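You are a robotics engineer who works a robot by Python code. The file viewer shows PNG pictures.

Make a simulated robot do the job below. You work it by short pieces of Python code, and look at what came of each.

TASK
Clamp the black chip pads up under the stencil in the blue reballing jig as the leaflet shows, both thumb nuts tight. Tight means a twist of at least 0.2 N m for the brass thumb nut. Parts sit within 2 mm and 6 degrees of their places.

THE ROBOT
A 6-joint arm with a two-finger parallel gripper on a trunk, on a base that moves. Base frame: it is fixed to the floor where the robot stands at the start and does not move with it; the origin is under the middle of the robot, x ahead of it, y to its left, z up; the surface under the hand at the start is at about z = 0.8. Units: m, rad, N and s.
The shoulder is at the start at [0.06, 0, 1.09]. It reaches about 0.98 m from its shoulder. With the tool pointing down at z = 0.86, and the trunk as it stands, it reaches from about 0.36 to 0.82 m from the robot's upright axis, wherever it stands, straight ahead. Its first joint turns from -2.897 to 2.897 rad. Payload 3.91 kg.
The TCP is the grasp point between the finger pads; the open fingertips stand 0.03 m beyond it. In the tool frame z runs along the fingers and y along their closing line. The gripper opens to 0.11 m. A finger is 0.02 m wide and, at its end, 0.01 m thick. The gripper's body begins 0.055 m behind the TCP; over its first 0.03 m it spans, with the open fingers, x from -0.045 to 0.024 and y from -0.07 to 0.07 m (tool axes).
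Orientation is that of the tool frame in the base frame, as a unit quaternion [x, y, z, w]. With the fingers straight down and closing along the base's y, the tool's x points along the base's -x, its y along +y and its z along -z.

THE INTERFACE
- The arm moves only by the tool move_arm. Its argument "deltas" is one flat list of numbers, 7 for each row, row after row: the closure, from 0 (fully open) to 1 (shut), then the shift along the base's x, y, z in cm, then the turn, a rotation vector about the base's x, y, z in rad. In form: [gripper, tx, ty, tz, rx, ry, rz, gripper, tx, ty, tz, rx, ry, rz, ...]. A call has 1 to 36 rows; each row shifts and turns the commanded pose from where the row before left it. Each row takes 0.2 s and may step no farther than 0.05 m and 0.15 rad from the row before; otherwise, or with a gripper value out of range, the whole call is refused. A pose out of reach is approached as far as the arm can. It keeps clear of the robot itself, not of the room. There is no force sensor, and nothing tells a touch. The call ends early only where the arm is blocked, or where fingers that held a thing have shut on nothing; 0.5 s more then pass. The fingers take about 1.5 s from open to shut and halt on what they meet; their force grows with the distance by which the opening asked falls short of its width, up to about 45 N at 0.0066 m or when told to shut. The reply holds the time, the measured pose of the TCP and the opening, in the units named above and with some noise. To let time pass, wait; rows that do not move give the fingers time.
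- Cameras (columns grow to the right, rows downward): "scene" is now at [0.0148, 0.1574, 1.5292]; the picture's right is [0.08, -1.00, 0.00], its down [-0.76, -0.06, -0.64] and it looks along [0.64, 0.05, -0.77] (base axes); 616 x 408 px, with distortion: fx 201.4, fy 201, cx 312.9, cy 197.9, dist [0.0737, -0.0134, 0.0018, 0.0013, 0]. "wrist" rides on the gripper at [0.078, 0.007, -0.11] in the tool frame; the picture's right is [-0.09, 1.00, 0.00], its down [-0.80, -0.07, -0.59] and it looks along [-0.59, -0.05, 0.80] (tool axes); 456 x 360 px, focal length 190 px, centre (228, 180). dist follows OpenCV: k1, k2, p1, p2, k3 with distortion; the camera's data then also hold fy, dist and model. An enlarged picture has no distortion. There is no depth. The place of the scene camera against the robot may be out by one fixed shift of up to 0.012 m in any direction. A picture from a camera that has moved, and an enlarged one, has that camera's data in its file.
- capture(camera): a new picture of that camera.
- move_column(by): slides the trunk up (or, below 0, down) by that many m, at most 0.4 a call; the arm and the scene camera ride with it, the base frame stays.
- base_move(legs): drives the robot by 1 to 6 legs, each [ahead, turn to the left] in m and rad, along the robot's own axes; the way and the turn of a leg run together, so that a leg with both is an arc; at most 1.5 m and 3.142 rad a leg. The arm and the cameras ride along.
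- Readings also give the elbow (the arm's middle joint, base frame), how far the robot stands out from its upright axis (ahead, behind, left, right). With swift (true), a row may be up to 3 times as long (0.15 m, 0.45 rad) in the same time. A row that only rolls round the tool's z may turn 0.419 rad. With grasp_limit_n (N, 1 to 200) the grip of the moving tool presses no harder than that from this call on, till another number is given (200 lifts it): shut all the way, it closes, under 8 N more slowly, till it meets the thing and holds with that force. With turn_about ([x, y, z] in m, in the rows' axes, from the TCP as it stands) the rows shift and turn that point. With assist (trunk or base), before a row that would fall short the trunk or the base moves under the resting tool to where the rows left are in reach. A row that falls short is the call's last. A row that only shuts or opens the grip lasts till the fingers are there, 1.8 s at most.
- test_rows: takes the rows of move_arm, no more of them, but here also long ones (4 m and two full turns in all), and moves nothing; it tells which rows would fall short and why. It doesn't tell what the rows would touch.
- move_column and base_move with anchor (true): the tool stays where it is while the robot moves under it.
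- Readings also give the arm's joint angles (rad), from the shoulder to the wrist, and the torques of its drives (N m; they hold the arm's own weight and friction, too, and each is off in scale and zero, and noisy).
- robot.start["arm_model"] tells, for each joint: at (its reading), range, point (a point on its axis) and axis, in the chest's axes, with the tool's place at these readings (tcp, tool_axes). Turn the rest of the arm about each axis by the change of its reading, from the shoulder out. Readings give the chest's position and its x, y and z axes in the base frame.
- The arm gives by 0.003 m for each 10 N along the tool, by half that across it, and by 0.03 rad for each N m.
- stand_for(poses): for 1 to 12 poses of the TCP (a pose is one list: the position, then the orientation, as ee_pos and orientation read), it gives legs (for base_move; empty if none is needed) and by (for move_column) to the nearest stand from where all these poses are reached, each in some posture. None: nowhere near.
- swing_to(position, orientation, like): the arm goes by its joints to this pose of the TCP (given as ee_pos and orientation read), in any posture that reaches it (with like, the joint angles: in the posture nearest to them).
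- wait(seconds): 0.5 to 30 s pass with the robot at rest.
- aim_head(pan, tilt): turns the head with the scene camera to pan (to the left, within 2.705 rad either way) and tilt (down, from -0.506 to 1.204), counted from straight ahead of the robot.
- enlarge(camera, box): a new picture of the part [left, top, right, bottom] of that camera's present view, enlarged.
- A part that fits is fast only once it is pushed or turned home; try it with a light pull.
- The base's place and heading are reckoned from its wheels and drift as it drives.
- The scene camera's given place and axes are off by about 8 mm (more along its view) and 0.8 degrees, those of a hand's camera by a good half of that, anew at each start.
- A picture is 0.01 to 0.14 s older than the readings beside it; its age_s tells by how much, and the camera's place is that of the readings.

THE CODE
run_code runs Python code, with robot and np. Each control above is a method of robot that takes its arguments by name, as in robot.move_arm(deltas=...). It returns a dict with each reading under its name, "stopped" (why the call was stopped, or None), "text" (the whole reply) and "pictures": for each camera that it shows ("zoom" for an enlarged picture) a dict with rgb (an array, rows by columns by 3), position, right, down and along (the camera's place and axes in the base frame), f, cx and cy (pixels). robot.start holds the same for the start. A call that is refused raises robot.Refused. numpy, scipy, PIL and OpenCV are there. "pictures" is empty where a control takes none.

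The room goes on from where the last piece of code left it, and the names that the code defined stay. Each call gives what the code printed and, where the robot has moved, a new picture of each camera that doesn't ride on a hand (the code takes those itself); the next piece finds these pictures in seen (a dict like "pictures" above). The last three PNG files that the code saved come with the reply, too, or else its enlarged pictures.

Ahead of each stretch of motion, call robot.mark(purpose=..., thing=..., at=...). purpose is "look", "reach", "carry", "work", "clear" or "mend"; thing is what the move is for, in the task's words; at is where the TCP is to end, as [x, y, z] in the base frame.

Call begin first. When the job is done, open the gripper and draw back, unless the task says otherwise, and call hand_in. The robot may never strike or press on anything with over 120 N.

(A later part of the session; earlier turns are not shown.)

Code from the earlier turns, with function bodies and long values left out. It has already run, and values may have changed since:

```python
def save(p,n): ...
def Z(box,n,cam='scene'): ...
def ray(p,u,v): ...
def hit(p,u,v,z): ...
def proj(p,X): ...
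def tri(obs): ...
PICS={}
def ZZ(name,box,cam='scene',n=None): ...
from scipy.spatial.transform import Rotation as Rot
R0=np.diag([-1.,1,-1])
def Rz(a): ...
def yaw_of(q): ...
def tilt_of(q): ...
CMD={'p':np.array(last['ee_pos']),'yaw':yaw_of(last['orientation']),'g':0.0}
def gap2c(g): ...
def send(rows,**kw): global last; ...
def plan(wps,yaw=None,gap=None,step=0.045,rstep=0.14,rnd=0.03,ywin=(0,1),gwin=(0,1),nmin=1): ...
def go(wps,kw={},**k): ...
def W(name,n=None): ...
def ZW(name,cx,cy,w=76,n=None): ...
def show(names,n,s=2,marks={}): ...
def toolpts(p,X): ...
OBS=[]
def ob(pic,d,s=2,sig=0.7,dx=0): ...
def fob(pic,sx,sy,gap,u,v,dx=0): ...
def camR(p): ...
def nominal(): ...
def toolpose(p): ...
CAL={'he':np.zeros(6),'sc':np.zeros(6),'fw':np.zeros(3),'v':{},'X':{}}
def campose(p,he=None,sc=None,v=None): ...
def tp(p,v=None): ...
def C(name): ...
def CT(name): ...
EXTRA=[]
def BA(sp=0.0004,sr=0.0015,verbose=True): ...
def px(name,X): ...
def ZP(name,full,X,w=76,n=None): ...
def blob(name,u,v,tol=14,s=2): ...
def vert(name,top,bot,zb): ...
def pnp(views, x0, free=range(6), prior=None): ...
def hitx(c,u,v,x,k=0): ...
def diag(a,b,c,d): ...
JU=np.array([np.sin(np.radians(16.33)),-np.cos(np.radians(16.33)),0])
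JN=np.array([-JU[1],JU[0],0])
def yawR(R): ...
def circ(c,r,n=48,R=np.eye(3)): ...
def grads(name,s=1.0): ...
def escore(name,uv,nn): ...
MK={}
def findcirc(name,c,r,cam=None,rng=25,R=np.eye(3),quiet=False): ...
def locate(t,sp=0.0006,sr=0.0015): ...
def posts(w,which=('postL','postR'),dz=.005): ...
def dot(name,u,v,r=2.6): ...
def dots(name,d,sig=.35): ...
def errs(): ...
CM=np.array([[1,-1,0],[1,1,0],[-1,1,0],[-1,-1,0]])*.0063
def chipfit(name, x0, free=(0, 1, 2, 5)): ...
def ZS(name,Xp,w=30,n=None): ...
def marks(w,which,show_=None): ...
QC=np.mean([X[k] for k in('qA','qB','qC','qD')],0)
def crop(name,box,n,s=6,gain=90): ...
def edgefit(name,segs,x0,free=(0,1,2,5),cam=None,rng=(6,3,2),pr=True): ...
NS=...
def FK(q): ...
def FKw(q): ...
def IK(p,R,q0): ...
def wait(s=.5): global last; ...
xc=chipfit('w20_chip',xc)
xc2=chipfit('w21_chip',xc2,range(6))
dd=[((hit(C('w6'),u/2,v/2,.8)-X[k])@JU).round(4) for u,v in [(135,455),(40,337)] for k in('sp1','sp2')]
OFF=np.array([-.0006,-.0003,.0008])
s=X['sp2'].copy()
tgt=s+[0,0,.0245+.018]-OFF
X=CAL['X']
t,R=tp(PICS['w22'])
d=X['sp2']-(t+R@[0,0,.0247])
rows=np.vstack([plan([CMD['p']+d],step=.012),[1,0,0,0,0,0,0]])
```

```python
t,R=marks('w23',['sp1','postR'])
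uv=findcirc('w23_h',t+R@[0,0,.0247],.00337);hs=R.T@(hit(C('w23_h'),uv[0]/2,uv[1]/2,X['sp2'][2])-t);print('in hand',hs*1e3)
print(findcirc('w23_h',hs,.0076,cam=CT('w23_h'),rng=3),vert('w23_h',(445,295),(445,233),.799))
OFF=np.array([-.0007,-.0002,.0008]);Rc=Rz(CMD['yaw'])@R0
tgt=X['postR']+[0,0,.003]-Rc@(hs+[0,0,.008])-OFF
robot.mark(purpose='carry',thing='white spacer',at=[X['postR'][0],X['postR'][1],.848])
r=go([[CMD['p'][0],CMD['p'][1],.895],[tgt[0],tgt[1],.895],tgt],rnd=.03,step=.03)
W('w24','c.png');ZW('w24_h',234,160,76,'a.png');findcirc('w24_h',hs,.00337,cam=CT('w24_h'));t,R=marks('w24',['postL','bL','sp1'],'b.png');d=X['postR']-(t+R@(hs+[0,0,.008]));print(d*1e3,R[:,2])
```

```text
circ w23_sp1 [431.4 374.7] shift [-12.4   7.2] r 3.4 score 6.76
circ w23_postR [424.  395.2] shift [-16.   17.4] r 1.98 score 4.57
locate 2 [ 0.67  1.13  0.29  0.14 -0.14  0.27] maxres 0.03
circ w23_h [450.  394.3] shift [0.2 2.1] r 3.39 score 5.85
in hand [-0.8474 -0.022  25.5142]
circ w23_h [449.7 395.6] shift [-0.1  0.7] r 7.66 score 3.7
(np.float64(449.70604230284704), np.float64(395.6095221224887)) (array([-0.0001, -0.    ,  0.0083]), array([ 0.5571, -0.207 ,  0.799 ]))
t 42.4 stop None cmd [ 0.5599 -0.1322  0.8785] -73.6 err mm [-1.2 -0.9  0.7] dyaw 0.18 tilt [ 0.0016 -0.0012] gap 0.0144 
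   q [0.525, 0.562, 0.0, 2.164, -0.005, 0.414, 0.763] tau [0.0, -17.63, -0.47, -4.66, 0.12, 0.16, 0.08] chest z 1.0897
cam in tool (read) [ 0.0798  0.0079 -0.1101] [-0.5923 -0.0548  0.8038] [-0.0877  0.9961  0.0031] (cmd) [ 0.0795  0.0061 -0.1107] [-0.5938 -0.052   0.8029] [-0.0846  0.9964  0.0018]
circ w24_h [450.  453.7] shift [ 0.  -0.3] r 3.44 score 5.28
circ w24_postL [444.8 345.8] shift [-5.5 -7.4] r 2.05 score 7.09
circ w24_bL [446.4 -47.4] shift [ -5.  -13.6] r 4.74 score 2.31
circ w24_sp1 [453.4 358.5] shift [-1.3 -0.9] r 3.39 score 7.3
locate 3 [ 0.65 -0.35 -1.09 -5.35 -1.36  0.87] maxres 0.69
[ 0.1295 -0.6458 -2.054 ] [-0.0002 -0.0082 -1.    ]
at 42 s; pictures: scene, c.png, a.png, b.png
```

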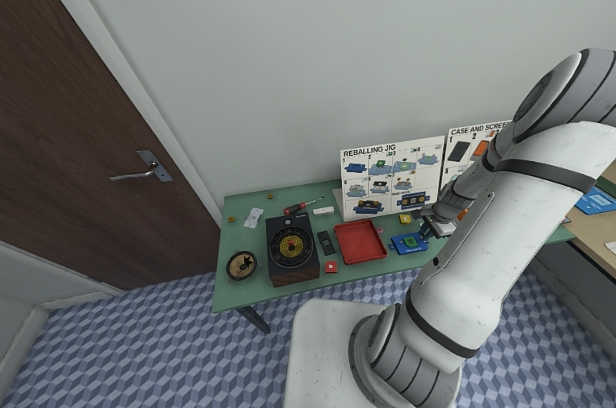

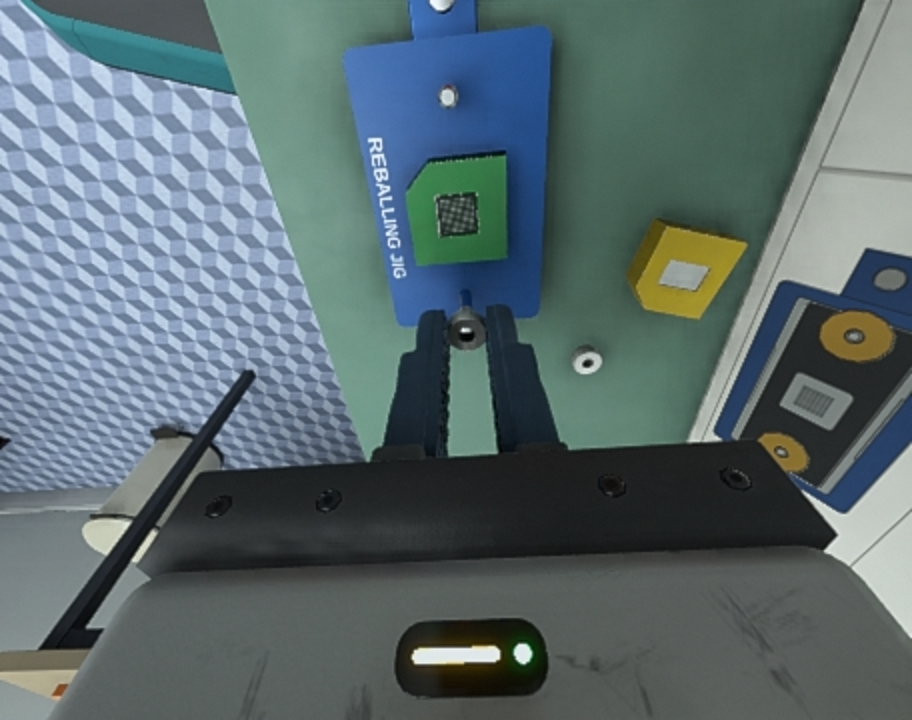

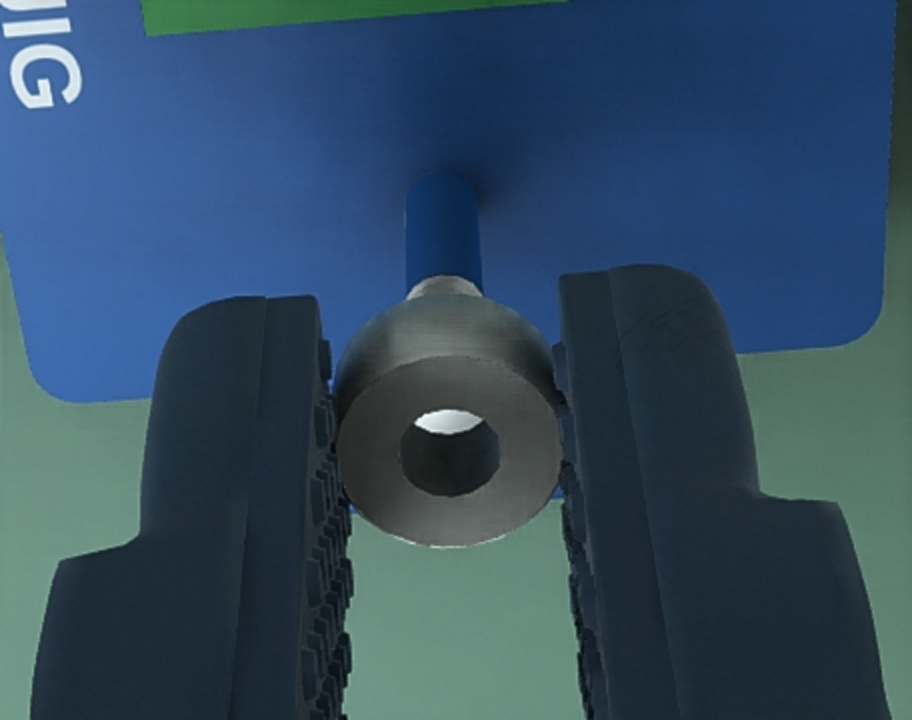

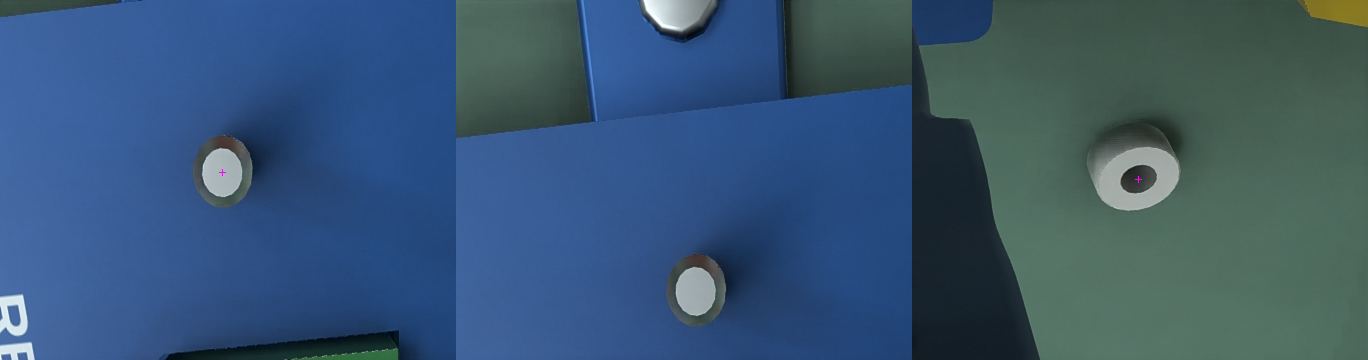

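```python
OBS[:]=[o for o in OBS if o[0]!='w24_bL']
def chipmarks(w,name=None):
    n=name or w+'_chip'
    if not name: ZP(n,w,QC)
    t,R=tp(PICS[w]);a=np.radians(((yawR(R)-16.4+45)%90)-45)
    x=chipfit(n,np.r_[R.T@(QC-t),0,0,a]);x=chipfit(n,x,range(6));Pt=CM@Rot.from_rotvec(x[3:]).as_matrix().T+x[:3];uv=proj(CT(n),Pt)*2
    for q,u in zip(Pt@R.T+t-QC,uv): ob(n,{'k'+('F' if q@JN>0 else 'N')+('R' if q@JU>0 else 'L'):tuple(u)},sig=.15)
ob('w21_chip',dict(pkFL=(727.5,86),pkC1=(262,129),pkC2=(136,278)))
chipmarks('w21','w21_chip');chipmarks('w24')
EXTRA.append(lambda X:[(X['kFL'][2]-X[k][2])/.00005 for k in('kFR','kNL','kNR')]+[(X['kFL'][2]-X['nB'][2])/.0001]+[(np.linalg.norm(X[a]-X[b])-.0126*2**.5)/.00001 for a,b in(('kFL','kNR'),('kFR','kNL'))])
BA(sp=.0008,verbose=False);X=CAL['X'];print(X['kFL'],X['kNR'])
t,R=tp(PICS['w23']);hs=R.T@(hit(C('w23_h'),uv[0]/2,uv[1]/2,X['sp2'][2])-t);print(hs*1e3)
t,R=tp(PICS['w24']);d=X['postR']-(t+R@(hs+[0,0,.008]));print(d*1e3,R[:,2])
```

```text
grid score 25.0
pnp mm [ 0.39 -0.5  30.84] deg [ 0.    0.   -1.08] maxres 0.27
grid score 25.0
pnp mm [ 0.45 -0.49 30.73] deg [ 0.09  0.18 -1.05] maxres 0.24
grid score 25.0
pnp mm [38.02 -0.23 55.94] deg [ 0.    0.   -0.55] maxres 0.28
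grid score 25.0
pnp mm [38.05 -0.23 55.83] deg [-0.02  0.29 -0.55] maxres 0.26
cost 60.0 n 297 he [ 3.99 -3.59  5.77  5.2  -5.79  1.94] sd [0.25 0.17 0.52 1.14 1.03 0.82] 
sc [ 6.1  1.5  0.8 -4.2 -1.7  3.4] fw [-0.32  0.66 -0.02]
[ 0.5519 -0.0875  0.8228] [ 0.5436 -0.1033  0.8229]
[-0.7682 -0.0171 25.3895]
[ 0.2048 -0.7084 -2.5473] [-0.0012 -0.003  -1.    ]
at 42 s; pictures: 195_zoom.png
```

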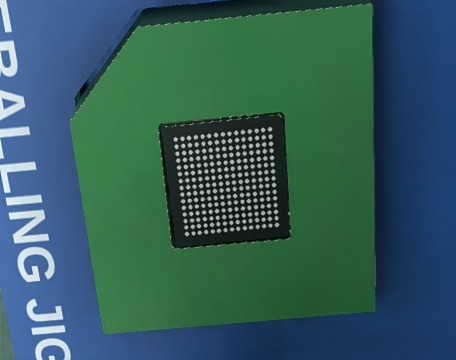

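```python
ZJ=X['pkFL'][2];print(ZJ)
dz=d[2]-(X['postR'][2]-ZJ)+.0004
rows=[[1,d[0]*100,d[1]*100,-.1,0,0,0]]+[[1,0,0,z,0,0,0] for z in(-.15,-.2,-.3)]
rest=dz*100+.75;rows+=[[1,0,0,rest*w,0,0,0] for w in(.22,.28,.26,.16,.08)]
r=send(rows)
W('w25');ZW('w25_h',234,160,76,'a.png');findcirc('w25_h',hs,.00337,cam=CT('w25_h'));chipmarks('w25');t,R=marks('w25',['postL','sp1','postR']);d=np.r_[X['postR'][:2],ZJ]-(t+R@(hs+[0,0,.008]));print(d*1e3,R[:,2])
```

```text
0.8150171043969122
t 44.6 stop None cmd [ 0.5601 -0.1329  0.8484] -73.6 err mm [-1.6 -0.6  0.6] dyaw 0.18 tilt [ 0.0016 -0.0012] gap 0.0144 
   q [0.527, 0.635, 0.0, 2.157, -0.003, 0.347, 0.759] tau [-0.25, -17.88, -0.69, -3.91, 0.05, 0.01, 0.16] chest z 1.0897
cam in tool (read) [ 0.0786  0.0087 -0.1102] [-0.5918 -0.0529  0.8043] [-0.0876  0.9962  0.001 ] (cmd) [ 0.0787  0.0066 -0.1107] [-0.5932 -0.05    0.8034] [-0.0845  0.9965 -0.0003]
circ w25_h [450.  452.1] shift [ 0.  -1.1] r 3.36 score 3.67
grid score 25.0
pnp mm [39.14 -0.13 25.79] deg [ 0.    0.   -0.55] maxres 0.26
grid score 25.0
pnp mm [39.18 -0.12 25.68] deg [ 0.06  0.31 -0.55] maxres 0.24
circ w25_postL [469.  349.8] shift [ 6.7 -5.1] r 2.04 score 6.92
circ w25_sp1 [465.9 359.5] shift [5.  0.1] r 3.4 score 7.31
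circ w25_postR [466.4 360.6] shift [5.  0.5] r 2.02 score 4.87
locate 7 [-0.51 -0.45 -0.52 -1.67  0.34 -0.25] maxres 1.24
[ 0.0061  0.4881 -0.296 ] [-0.     -0.0032 -1.    ]
at 45 s; pictures: scene, a.png
```

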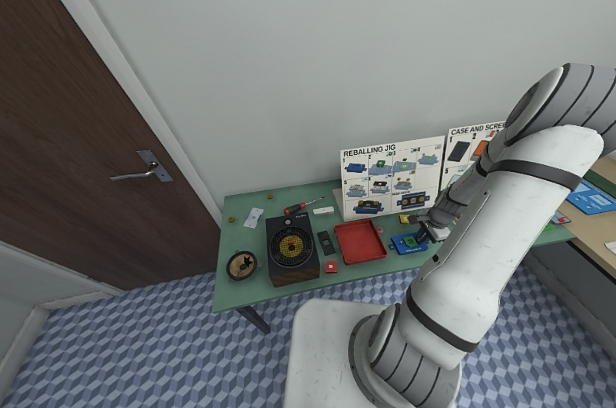

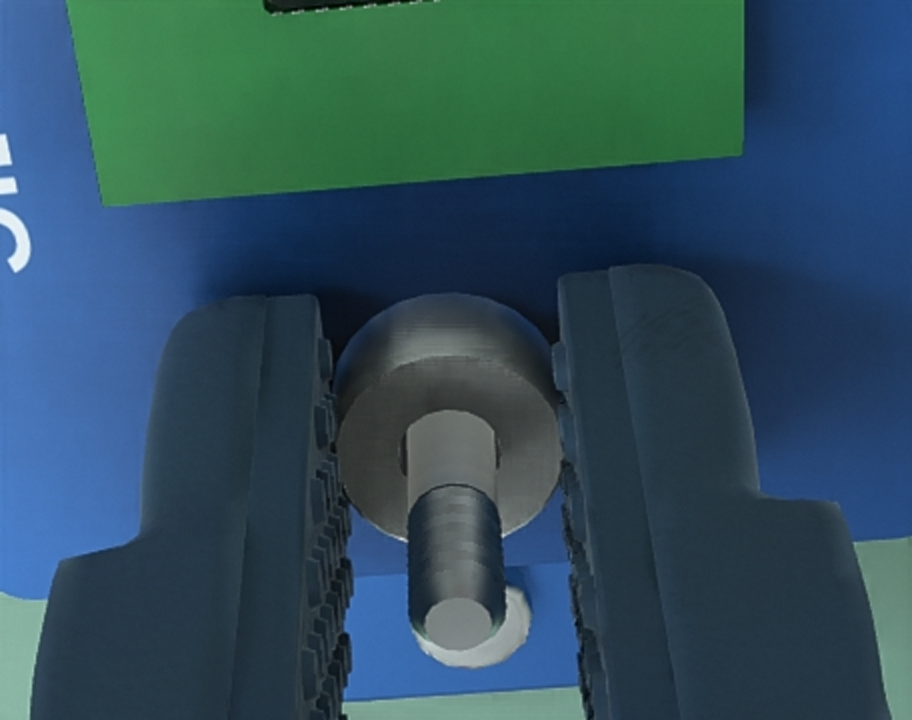

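```python
robot.mark(purpose='clear',thing='white spacer',at=list(CMD['p']+[0,0,.04]))
r=send([[gap2c(.028),0,0,0,0,0,0]])
s=X['sp1'].copy();tgt=s+[0,0,.025+.017]-OFF
robot.mark(purpose='reach',thing='second white spacer',at=list(s+[0,0,.025]))
r=go([[CMD['p'][0],CMD['p'][1],.897],[tgt[0],tgt[1],.897],tgt],rnd=.018,step=.035)
W('w26','c.png');chipmarks('w26');t,R=marks('w26',['sp1','postR'],'a.png');d=s-(t+R@[0,0,.025]);print(d*1e3)
```

```text
t 45.2 stop None cmd [ 0.5601 -0.1329  0.8484] -73.6 err mm [-1.4 -0.6  0.3] dyaw 0.18 tilt [ 0.0016 -0.0012] gap 0.0287 
   q [0.527, 0.637, 0.0, 2.157, -0.003, 0.347, 0.759] tau [-0.27, -17.84, -0.6, -4.15, 0.08, 0.08, 0.14] chest z 1.0897
t 47.1 stop None cmd [ 0.6393 -0.1659  0.8483] -73.6 err mm [-2.6 -1.   0.6] dyaw 0.18 tilt [ 0.0016 -0.0012] gap 0.0287 
   q [0.508, 0.747, 0.0, 1.878, -0.002, 0.517, 0.778] tau [-0.66, -20.11, -0.62, -5.39, 0.08, 0.0, 0.18] chest z 1.0897
cam in tool (read) [ 0.0778  0.0096 -0.1103] [-0.5917 -0.0528  0.8045] [-0.0878  0.9962  0.0008] (cmd) [ 0.0778  0.0064 -0.1108] [-0.5931 -0.05    0.8036] [-0.0847  0.9964 -0.0005]
grid score 25.0
pnp mm [ 93.77 -65.59  25.89] deg [ 0.    0.   -0.62] maxres 0.33
grid score 25.0
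pnp mm [ 93.75 -65.6   25.91] deg [-0.24 -0.2  -0.73] maxres 0.33
circ w26_sp1 [475.3 362. ] shift [9.8 0.9] r 3.38 score 7.23
circ w26_postR [482.  360.5] shift [12.7  0.3] r 2.04 score 7.87
locate 6 [-1.33 -0.3  -0.38 -0.49  3.87 -0.67] maxres 5.26
[  1.2297   0.4726 -16.7576]
at 47 s; pictures: scene, c.png, a.png
```

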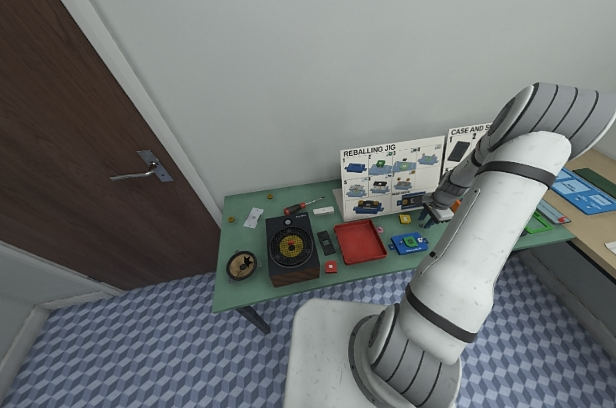

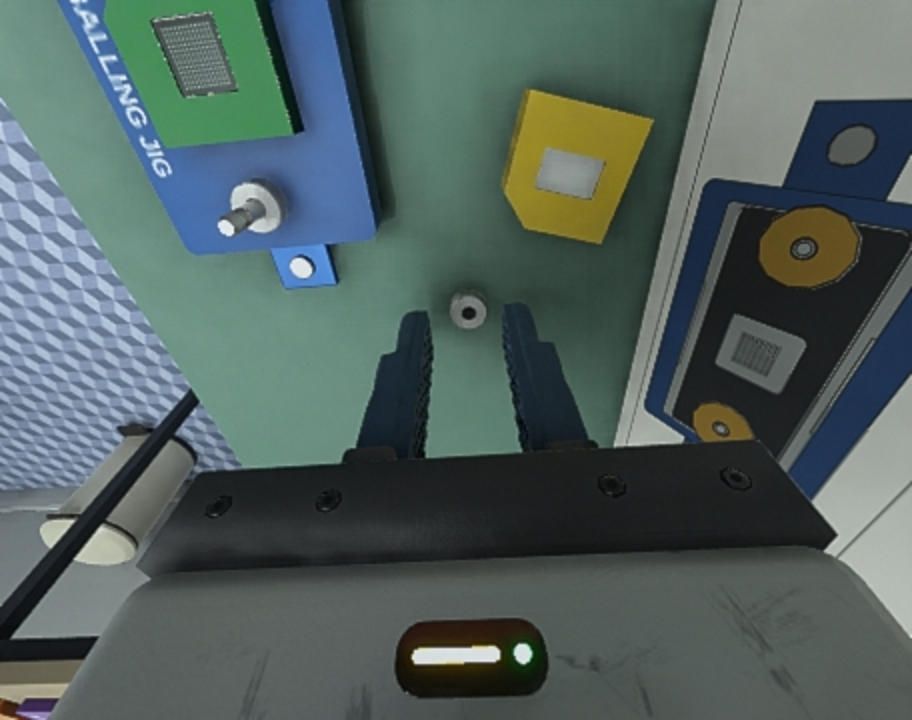

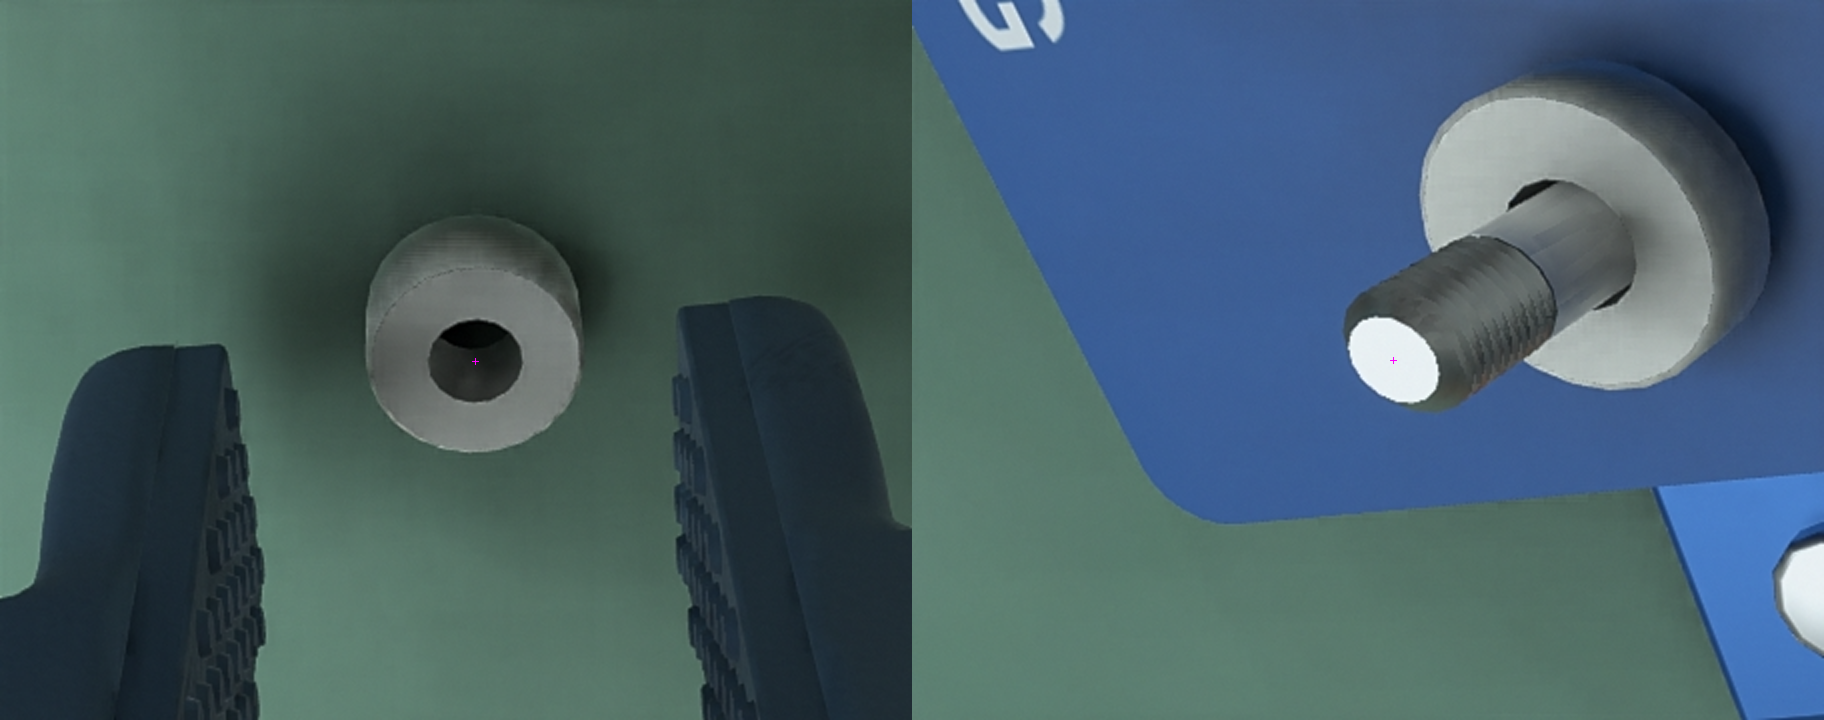

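```python
BA(sp=.0008,verbose=False);X=CAL['X'];print(X['sp1'],X['postL'],X['postR'])
t,R=tp(PICS['w26']);d=X['sp1']-(t+R@[0,0,.025]);print(d*1e3)
assert np.abs(d[:2]).max()<.002 and -.019<d[2]<-.015
r=send(np.vstack([plan([CMD['p']+d],step=.012),[1,0,0,0,0,0,0]]),grasp_limit_n=10)
W('w27');ZW('w27_h',234,165,76);t,R=marks('w27',['postR','bR'])
uv=findcirc('w27_h',t+R@[0,0,.025],.00337);hs=R.T@(hit(C('w27_h'),uv[0]/2,uv[1]/2,X['sp1'][2])-t);print('in hand',hs*1e3)
assert .013<r['finger_gap']<.017 and np.abs(hs-[0,0,.025]).max()<.002
Rc=Rz(CMD['yaw'])@R0;OFF=np.array([-.0008,-.0001,.0006])
tgt=X['postL']+[0,0,.003]-Rc@(hs+[0,0,.008])-OFF
robot.mark(purpose='carry',thing='second white spacer',at=[X['postL'][0],X['postL'][1],.848])
r=go([[CMD['p'][0],CMD['p'][1],.895],[tgt[0],tgt[1],.895],tgt],rnd=.03,step=.03)
W('w28','c.png');ZW('w28_h',234,160,76,'a.png');findcirc('w28_h',hs,.00337,cam=CT('w28_h'));t,R=marks('w28',['bL','postR'],'b.png');chipmarks('w28');locate(PICS['w28']['t'],sp=.001);t,R=tp(PICS['w28']);d=X['postL']-(t+R@(hs+[0,0,.008]));print(d*1e3,R[:,2])
```

```text
cost 66.8 n 323 he [ 3.97 -3.57  5.84  5.04 -5.89  1.7 ] sd [0.24 0.17 0.52 1.05 1.01 0.82] 
sc [ 6.3  1.4  0.7 -4.3 -1.8  3.2] fw [-0.32  0.64 -0.02]
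[ 0.6387 -0.166   0.8072] [ 0.5368 -0.0564  0.843 ] [ 0.5593 -0.1331  0.843 ]
[  1.179    0.5264 -16.7362]
t 49.4 stop None cmd [ 0.6405 -0.1654  0.8315] -73.6 err mm [-0.3 -0.9  0.2] dyaw 0.18 tilt [-0.0012 -0.0016] gap 0.0153 
   q [0.503, 0.784, 0.0, 1.868, -0.003, 0.49, 0.784] tau [-0.13, -20.95, -0.5, -5.06, 0.08, 0.11, 0.13] chest z 1.0897
cam in tool (read) [ 0.0777  0.0073 -0.1103] [-0.5921 -0.052   0.8042] [-0.0882  0.9961 -0.0007] (cmd) [ 0.0771  0.0067 -0.1104] [-0.5932 -0.0514  0.8034] [-0.0851  0.9964  0.0008]
circ w27_postR [474.5 376.6] shift [9.1 8. ] r 2.0 score 7.68
circ w27_bR [465.3 368.1] shift [4.7 4. ] r 4.56 score 5.08
locate 2 [-0.37  0.71  0.43 -1.75  0.03 -0.45] maxres 0.41
circ w27_h [449.6 390.4] shift [0.1 1.3] r 3.39 score 5.8
in hand [-0.3872 -0.015  25.277 ]
t 51.8 stop None cmd [ 0.5375 -0.0559  0.8786] -73.6 err mm [-2.2 -1.7  0.3] dyaw 0.18 tilt [-0.0012 -0.0016] gap 0.0153 
   q [0.38, 0.496, 0.0, 2.325, -0.005, 0.319, 0.909] tau [-0.4, -15.01, -0.66, -3.97, 0.14, 0.07, 0.08] chest z 1.0897
cam in tool (read) [ 0.0793  0.0085 -0.1096] [-0.5922 -0.0522  0.8041] [-0.088   0.9962 -0.0001] (cmd) [ 0.0785  0.0059 -0.1098] [-0.5934 -0.0516  0.8033] [-0.0849  0.9965  0.0014]
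circ w28_h [449.6 450.3] shift [ 0.  -0.1] r 3.4 score 5.64
circ w28_bL [456.4 354.8] shift [ 0.2 -2.8] r 4.83 score 4.64
circ w28_postR [458.4 355.9] shift [ 1.3 -2.1] r 1.96 score 3.25
locate 2 [-0.04 -0.39  0.16  0.07 -0.53 -1.57] maxres 0.24
grid score 25.0
pnp mm [-40.54   0.35  55.63] deg [ 0.   0.  -0.7] maxres 1.14
grid score 25.0
pnp mm [-40.63   0.35  55.74] deg [ 1.38 -0.04 -0.59] maxres 1.14
locate 6 [-0.47 -0.57  0.11  2.52 -6.98 -0.86] maxres 5.97
[ 0.8861  0.377  -2.4242] [ 0.0057  0.0003 -1.    ]
at 52 s; pictures: scene, c.png, a.png, b.png
```

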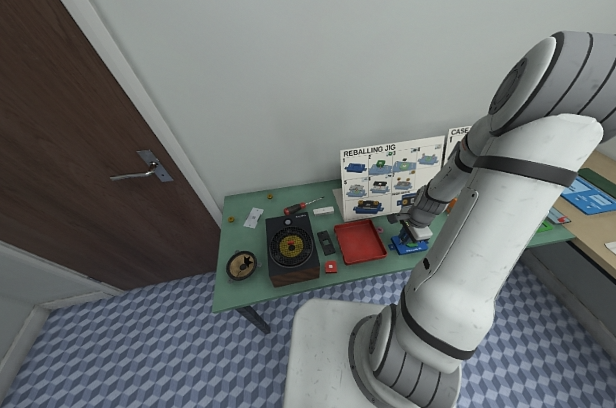

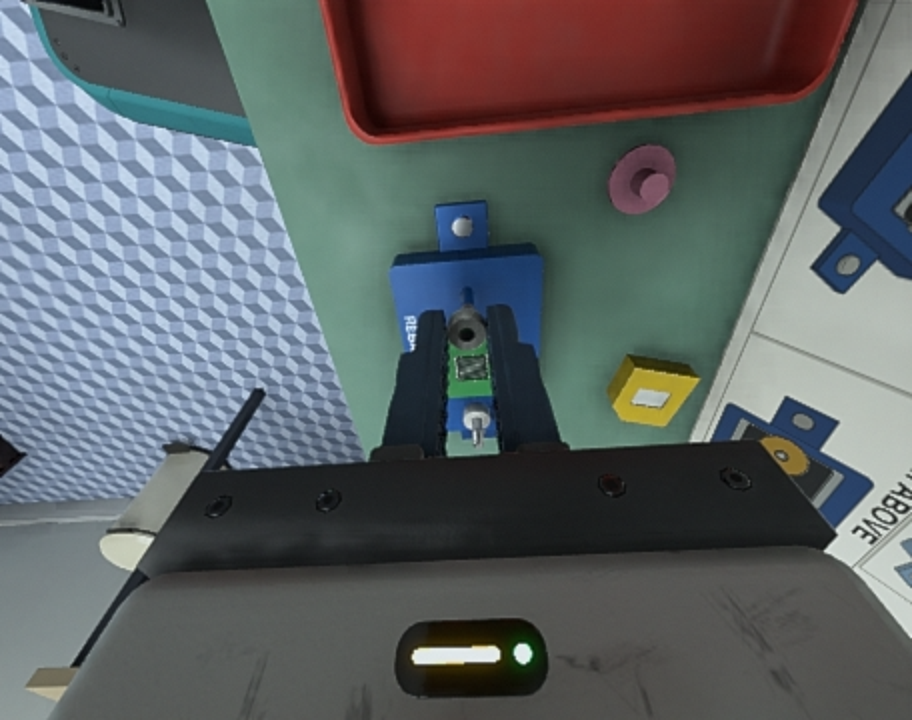

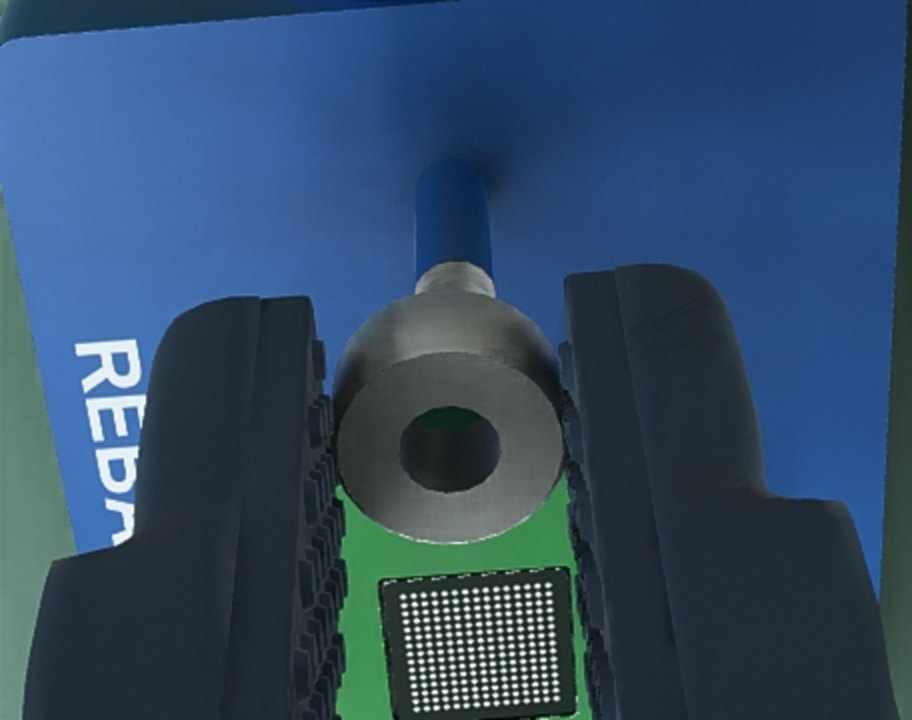

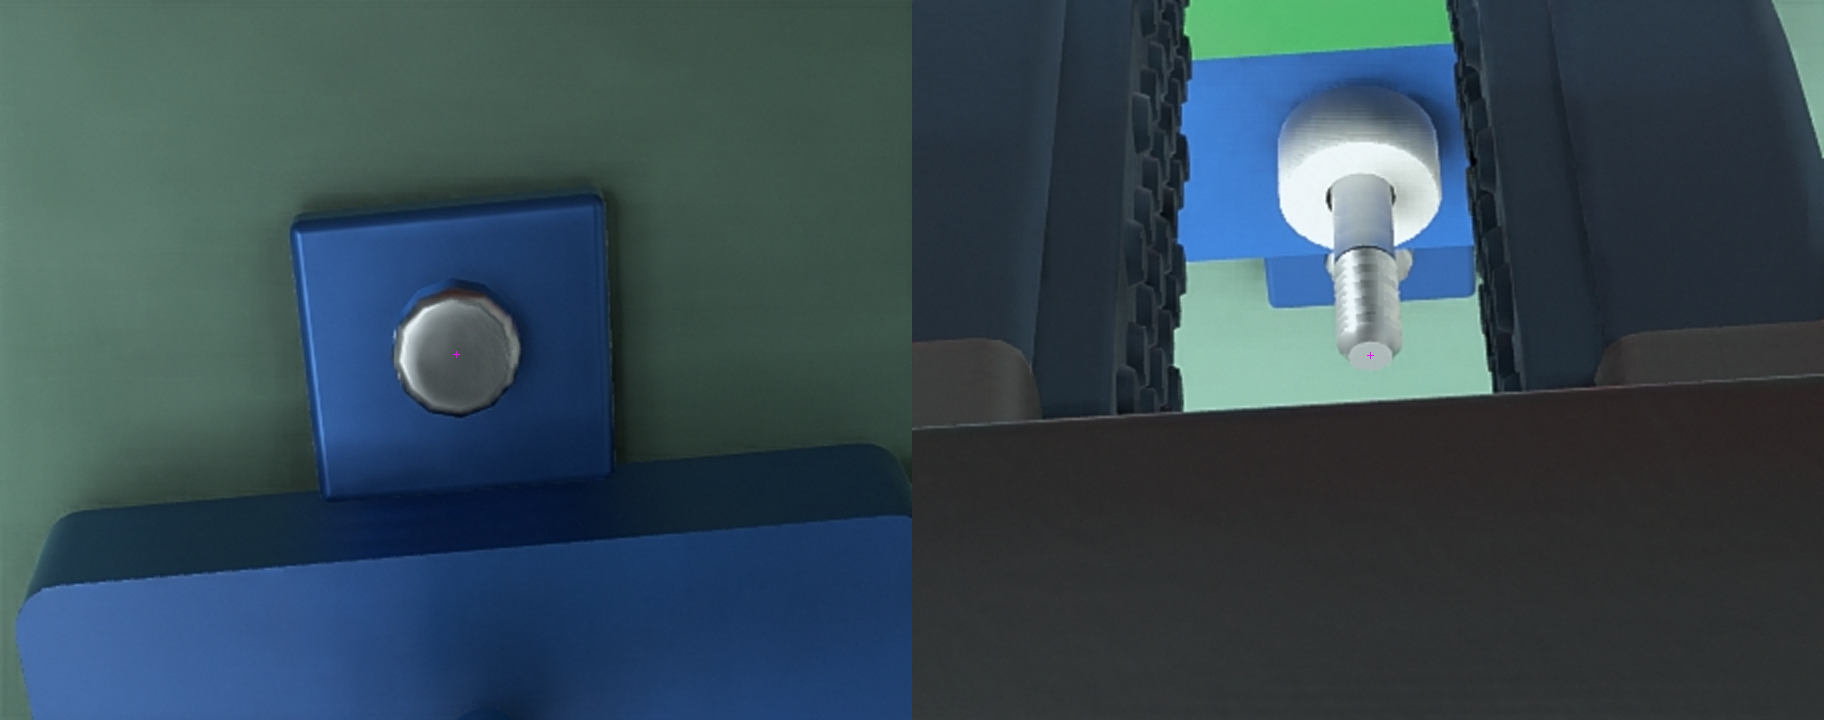

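```python
OBS[:]=[(o[0],o[1],o[2],o[3],1.0) if o[0]=='w28_chip' else o for o in OBS]
locate(PICS['w28']['t'],sp=.001);t,R=tp(PICS['w28']);d=X['postL']-(t+R@(hs+[0,0,.008]));print(d*1e3,R[:,2])
ZJ=X['pkFL'][2];dz=d[2]-(X['postL'][2]-ZJ)+.0004
rows=[[1,d[0]*100,d[1]*100,-.1,0,0,0]]+[[1,0,0,z,0,0,0] for z in(-.15,-.2,-.3)]
rest=dz*100+.75;rows+=[[1,0,0,rest*w,0,0,0] for w in(.22,.28,.26,.16,.08)]
r=send(rows)
W('w29');ZW('w29_h',234,170,76,'a.png');findcirc('w29_h',hs,.00337,cam=CT('w29_h'));t,R=marks('w29',['postL','bL']);d=np.r_[X['postL'][:2],ZJ]-(t+R@(hs+[0,0,.008]));print(d*1e3,R[:,2])
ZZ('s_left3',[224,188,290,232],n='b.png');
```

```text
locate 6 [-0.06 -0.39  0.14 -0.09 -0.62 -1.66] maxres 1.39
[ 0.6868  0.2825 -2.4536] [-0.0007 -0.0023 -1.    ]
t 53.9 stop None cmd [ 0.5382 -0.0557  0.8487] -73.6 err mm [-1.4 -1.6 -0.3] dyaw 0.18 tilt [ 0.0016 -0.0012] gap 0.0153 
   q [0.379, 0.576, 0.0, 2.318, -0.007, 0.248, 0.911] tau [-0.51, -16.39, -0.65, -3.51, 0.0, 0.03, 0.18] chest z 1.0897
cam in tool (read) [ 0.079   0.0079 -0.1116] [-0.5927 -0.0538  0.8036] [-0.0878  0.9962  0.0019] (cmd) [ 0.078   0.0057 -0.1112] [-0.5942 -0.0509  0.8027] [-0.0847  0.9964  0.0006]
circ w29_h [447.5 328.5] shift [-1.  -0.9] r 3.38 score 3.81
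circ w29_postL [450.2 366.2] shift [-2.9  3.1] r 2.05 score 6.41
circ w29_bL [448.4 362.3] shift [-3.9  0.9] r 4.87 score 4.67
locate 2 [ 0.41 -0.13 -0.9   0.33 -2.01 -1.5 ] maxres 0.64
[-0.6785  0.3201 -0.9092] [ 0.0017 -0.0027 -1.    ]
at 54 s; pictures: scene, a.png, b.png
```

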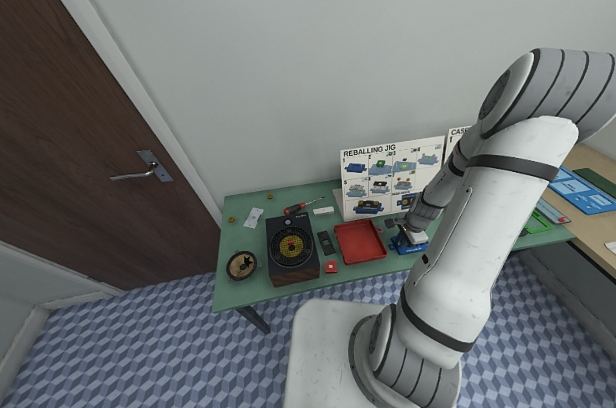

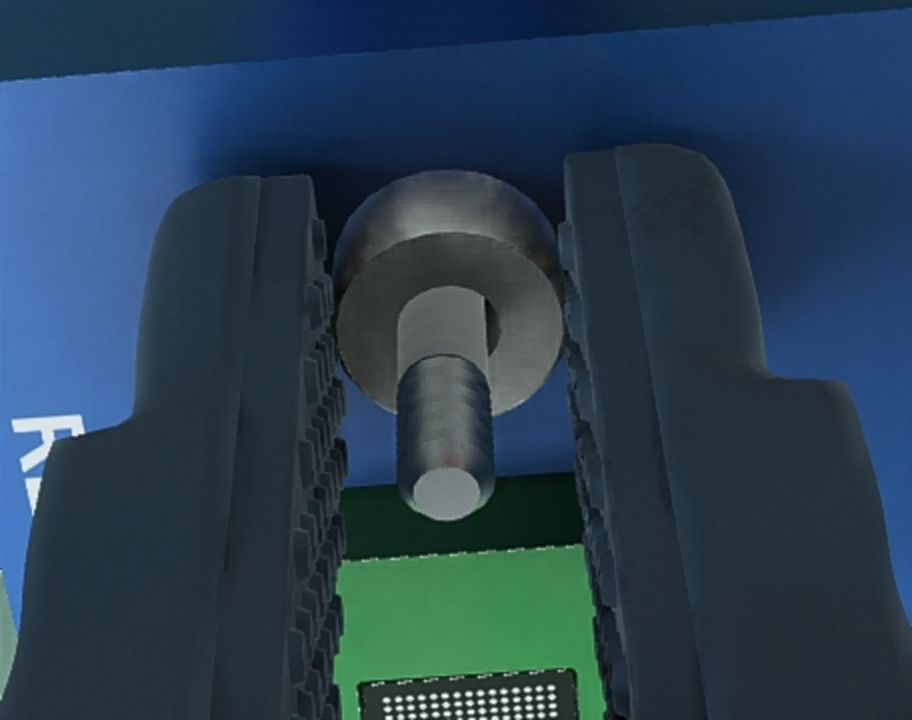

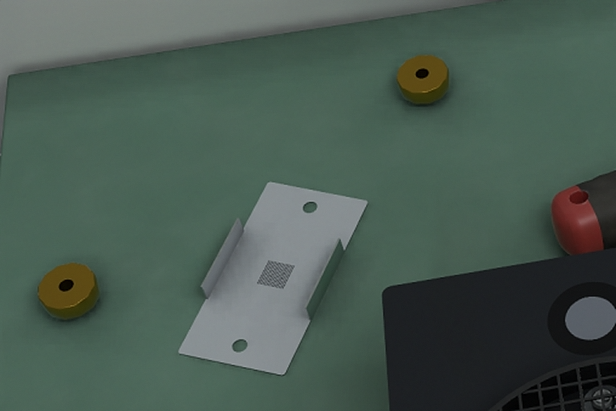

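```python
X=CAL['X'];SC=(X['sh1']+X['sh2'])/2;sa=np.arctan2(*(X['sh1']-X['sh2'])[1::-1]);print(SC,np.degrees(sa),np.linalg.norm(X['sh1']-X['sh2']))
loc=lambda P:np.round(Rz(sa).T@(P-SC)*1e3,1)
print([loc(hit(C('w1_sten'),u/2,v/2,SC[2])) for u,v in[(252,340),(405,579),(552,35),(694,305),(128,148),(790,483)]])
print([loc(tri([(C('w1_sten'),a/2,b/2),(C('w0_left'),c/2,e/2)])[0]) for a,b,c,e in[(260,341,397,247),(412,577,350,375),(576,18,581,260),(719,302,523,389)]])
robot.mark(purpose='clear',thing='second white spacer',at=list(CMD['p']+[0,0,.04]))
r=send([[gap2c(.028),0,0,0,0,0,0]])
robot.mark(purpose='reach',thing='stencil',at=list(SC+[0,0,.033]))
tgt=SC+[0,0,.062]
r=go([[CMD['p'][0],CMD['p'][1],.95],[.52,.2,1.02],[tgt[0],tgt[1],1.02],tgt],yaw=np.degrees(sa),gap=.068,ywin=(.15,.75),gwin=(.1,1),rnd=.06)
W('w30','c.png');t,R=marks('w30',['sh1','sh2'],'b.png');ZP('w30_s','w30',SC,130,'a.png');print((SC-(t+R@[0,0,.033]))*1e3,yawR(R))
```

```text
[0.6215 0.5392 0.8003] -8.528018204870468 0.07979276419740056
[array([-20.1, -25.8,   0. ]), array([ 20.8, -25.8,   0. ]), array([-19.8,  25.1,   0. ]), array([20. , 25.4,  0. ]), array([-49.5, -25.9,   0. ]), array([49.8, 25.8,  0. ])]
[array([-19.6, -25.8,   7.2]), array([ 19.9, -25.6,   7.4]), array([-19.9,  25.7,  10.7]), array([19.8, 25.5, 11. ])]
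t 54.7 stop None cmd [ 0.5382 -0.0557  0.8487] -73.6 err mm [-1.2 -1.6 -0.5] dyaw 0.18 tilt [ 0.0016 -0.0012] gap 0.0284 
   q [0.379, 0.578, 0.0, 2.318, -0.007, 0.246, 0.911] tau [-0.16, -16.22, -0.65, -3.05, 0.05, 0.06, 0.12] chest z 1.0897
t 59.3 stop None cmd [0.6215 0.5392 0.8623] -8.53 err mm [-1.1 -1.7  0.3] dyaw 0.04 tilt [0. 0.] gap 0.0682 
   q [-0.808, 0.916, 0.0, 1.438, -0.003, 0.785, 0.958] tau [0.24, -24.23, -0.66, -7.12, 0.05, 0.0, 0.11] chest z 1.0897
cam in tool (read) [ 0.0776  0.0083 -0.1099] [-0.5943 -0.0495  0.8027] [-0.0861  0.9962 -0.0024] (cmd) [ 0.0784  0.0065 -0.1102] [-0.5944 -0.0491  0.8027] [-0.0854  0.9963 -0.0024]
circ w30_sh1 [464.9 367.2] shift [4.4 3.4] r 3.38 score 5.84
circ w30_sh2 [469.2 372.3] shift [6.6 6.1] r 3.39 score 5.95
locate 2 [-1.03 -0.65  0.13 -0.1   0.07  1.2 ] maxres 0.23
[  1.2668   0.93   -29.5337] -8.341335945597137
at 59 s; pictures: scene, c.png, b.png, a.png
```

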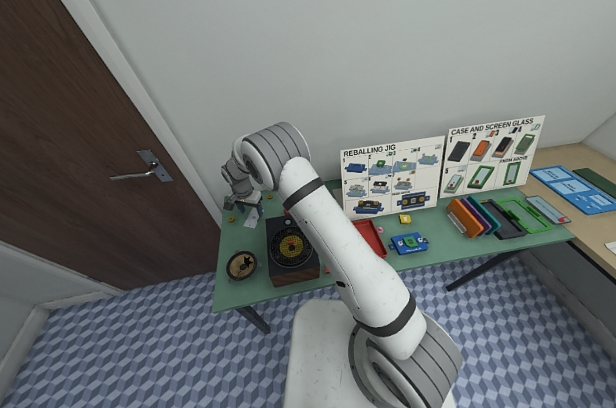

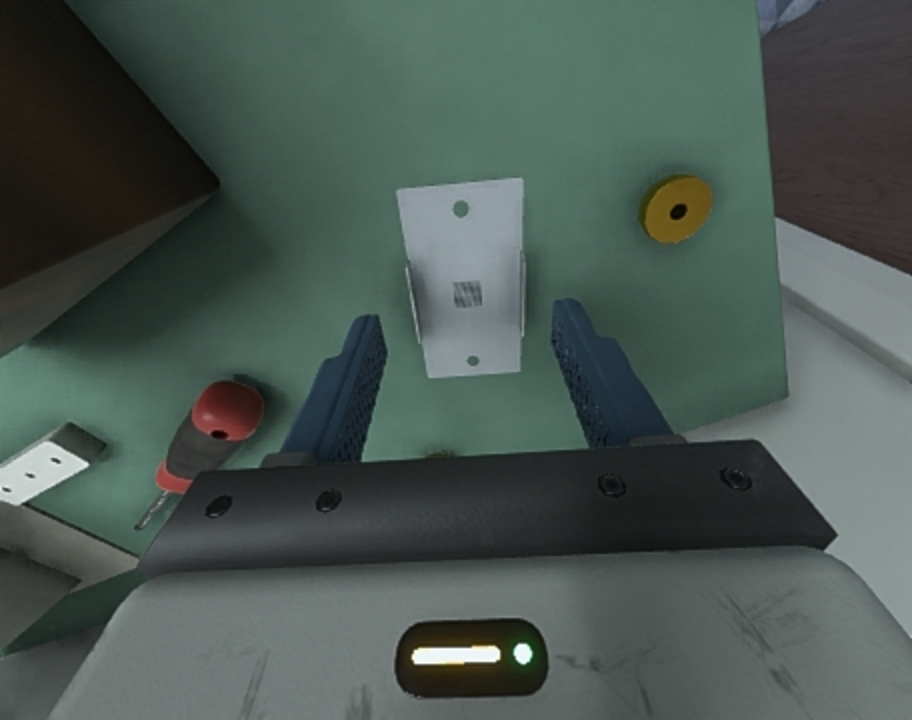

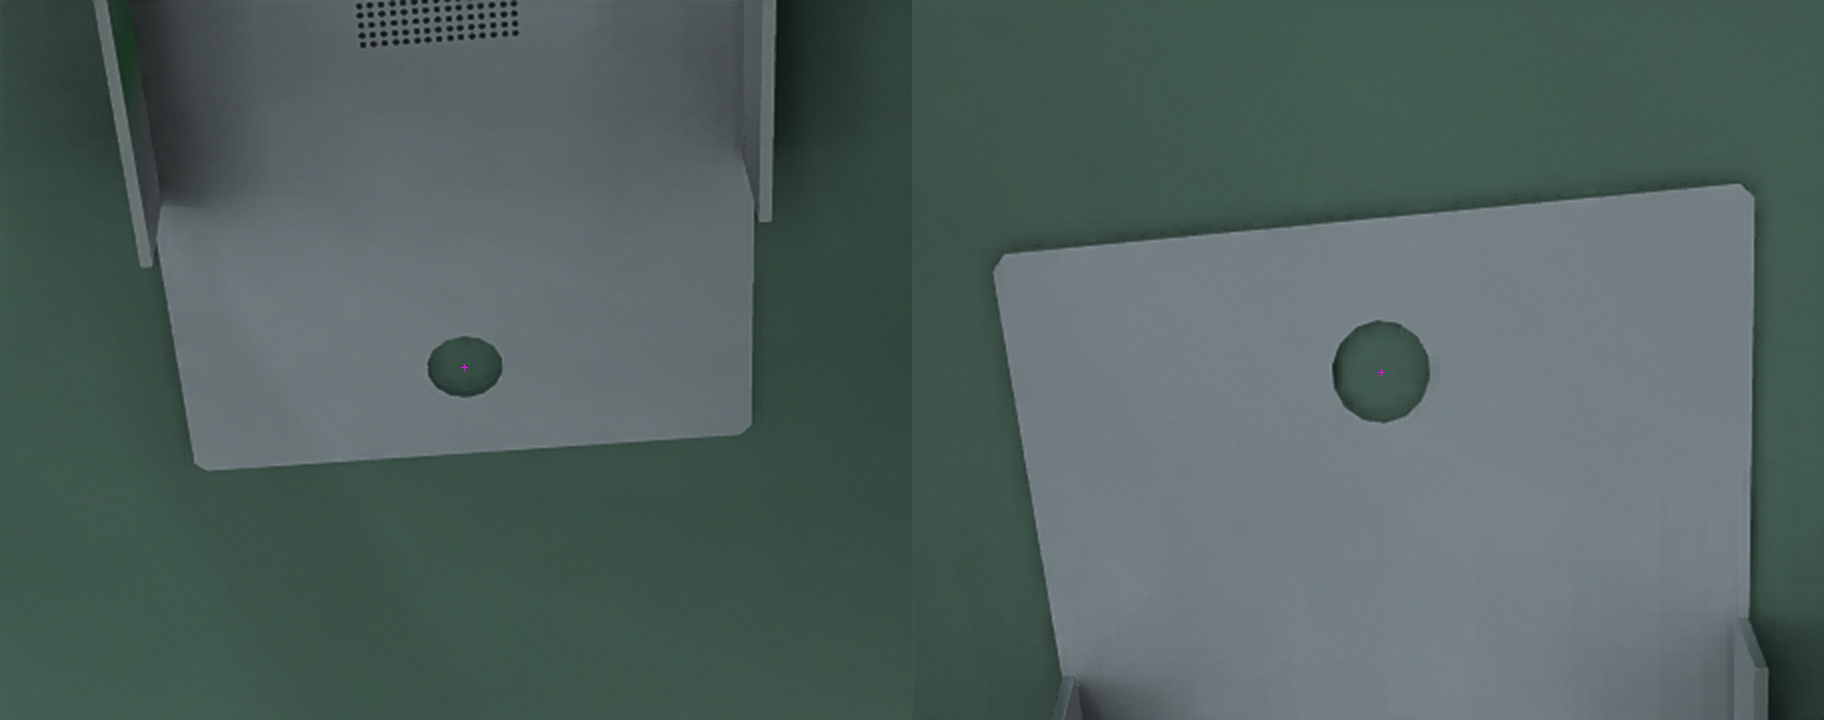

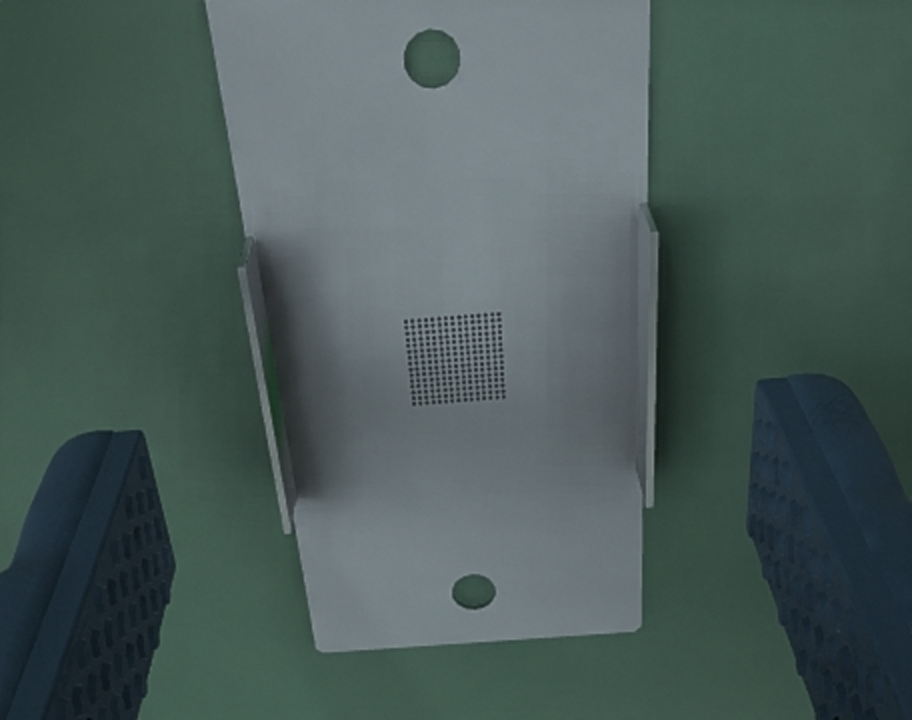

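```python
marks('w30',['nut2'],'b.png')
EXTRA.append(lambda X:[(np.linalg.norm(X['sh1']-X['sh2'])-.08)/.00003])
BA(sp=.0008,verbose=False);X=CAL['X'];SC=(X['sh1']+X['sh2'])/2;sa=np.arctan2(*(X['sh1']-X['sh2'])[1::-1]);print(SC,np.degrees(sa),X['nut1'],X['nut2'])
t,R=tp(PICS['w30']);d=SC-(t+R@[0,0,.033]);print(d*1e3,yawR(R),vert('w30_sh2',(1767-912,668),(1749-912,618),SC[2]))
assert np.abs(d[:2]).max()<.0025 and -.032<d[2]<-.027
r=send(np.vstack([plan([CMD['p']+d],step=.015,gap=.062),[1,0,0,0,0,0,0]]),grasp_limit_n=10)
def held2(w,z,r=.0034,n=None,half=.04,free=(0,1,2,5),x0=None):
    V=[];x0=np.array([0,0,z,0,0,0]) if x0 is None else x0
    for i,s in enumerate((1,-1)):
        nm=f'{w}_h{i}';M=np.array([s*half,0,0]);Pt=Rot.from_rotvec(x0[3:]).apply(M)+x0[:3];u,v=proj(CT(w),Pt)[0];ZW(nm,u,v);V.append((CT(nm),[M],[findcirc(nm,Pt,r,cam=CT(nm))]))
    if n: show([f'{w}_h0',f'{w}_h1'],n,marks=MK)
    return pnp(V,x0,free)
W('w31','c.png');xs=held2('w31',.033,n='a.png')
```

```text
circ w30_nut2 [453.3 361.7] shift [-1.5  0.5] r 3.29 score 6.93
locate 3 [-1.04 -0.62  0.39  0.    1.6   1.67] maxres 1.06
cost 71.2 n 350 he [ 4.01 -3.59  5.77  5.07 -5.82  1.9 ] sd [0.24 0.17 0.52 1.02 0.99 0.78] 
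sc [ 6.1  1.3  0.7 -4.1 -2.   3.2] fw [-0.32  0.66 -0.02]
[0.6218 0.5395 0.7998] -8.570162060267137 [0.739  0.4939 0.812 ] [0.6005 0.6288 0.8119]
[  1.4278   0.9055 -29.8738] -8.380132559216255 (array([ 0.    , -0.0001,  0.0099]), array([0.606 , 0.5681, 0.7998]))
t 61.6 stop None cmd [0.6229 0.5401 0.8325] -8.53 err mm [-1.3 -0.6  0.5] dyaw 0.04 tilt [-0.0001 -0.002 ] gap 0.0515 
   q [-0.808, 0.972, 0.0, 1.421, -0.003, 0.749, 0.96] tau [0.45, -24.36, -0.53, -6.56, -0.03, 0.07, 0.17] chest z 1.0897
cam in tool (read) [ 0.077   0.0071 -0.1084] [-0.5943 -0.0513  0.8026] [-0.0874  0.9962 -0.001 ] (cmd) [ 0.0783  0.0065 -0.1089] [-0.5945 -0.0525  0.8024] [-0.0867  0.9963  0.001 ]
circ w31_h0 [456.2 361.8] shift [0.1 0.6] r 3.43 score 5.87
circ w31_h1 [456.6 362.5] shift [0.1 1. ] r 3.4 score 5.79
pnp mm [ 0.01  0.01 32.75] deg [0. 0. 0.] maxres 0.0
at 62 s; pictures: scene, b.png, c.png, a.png
```

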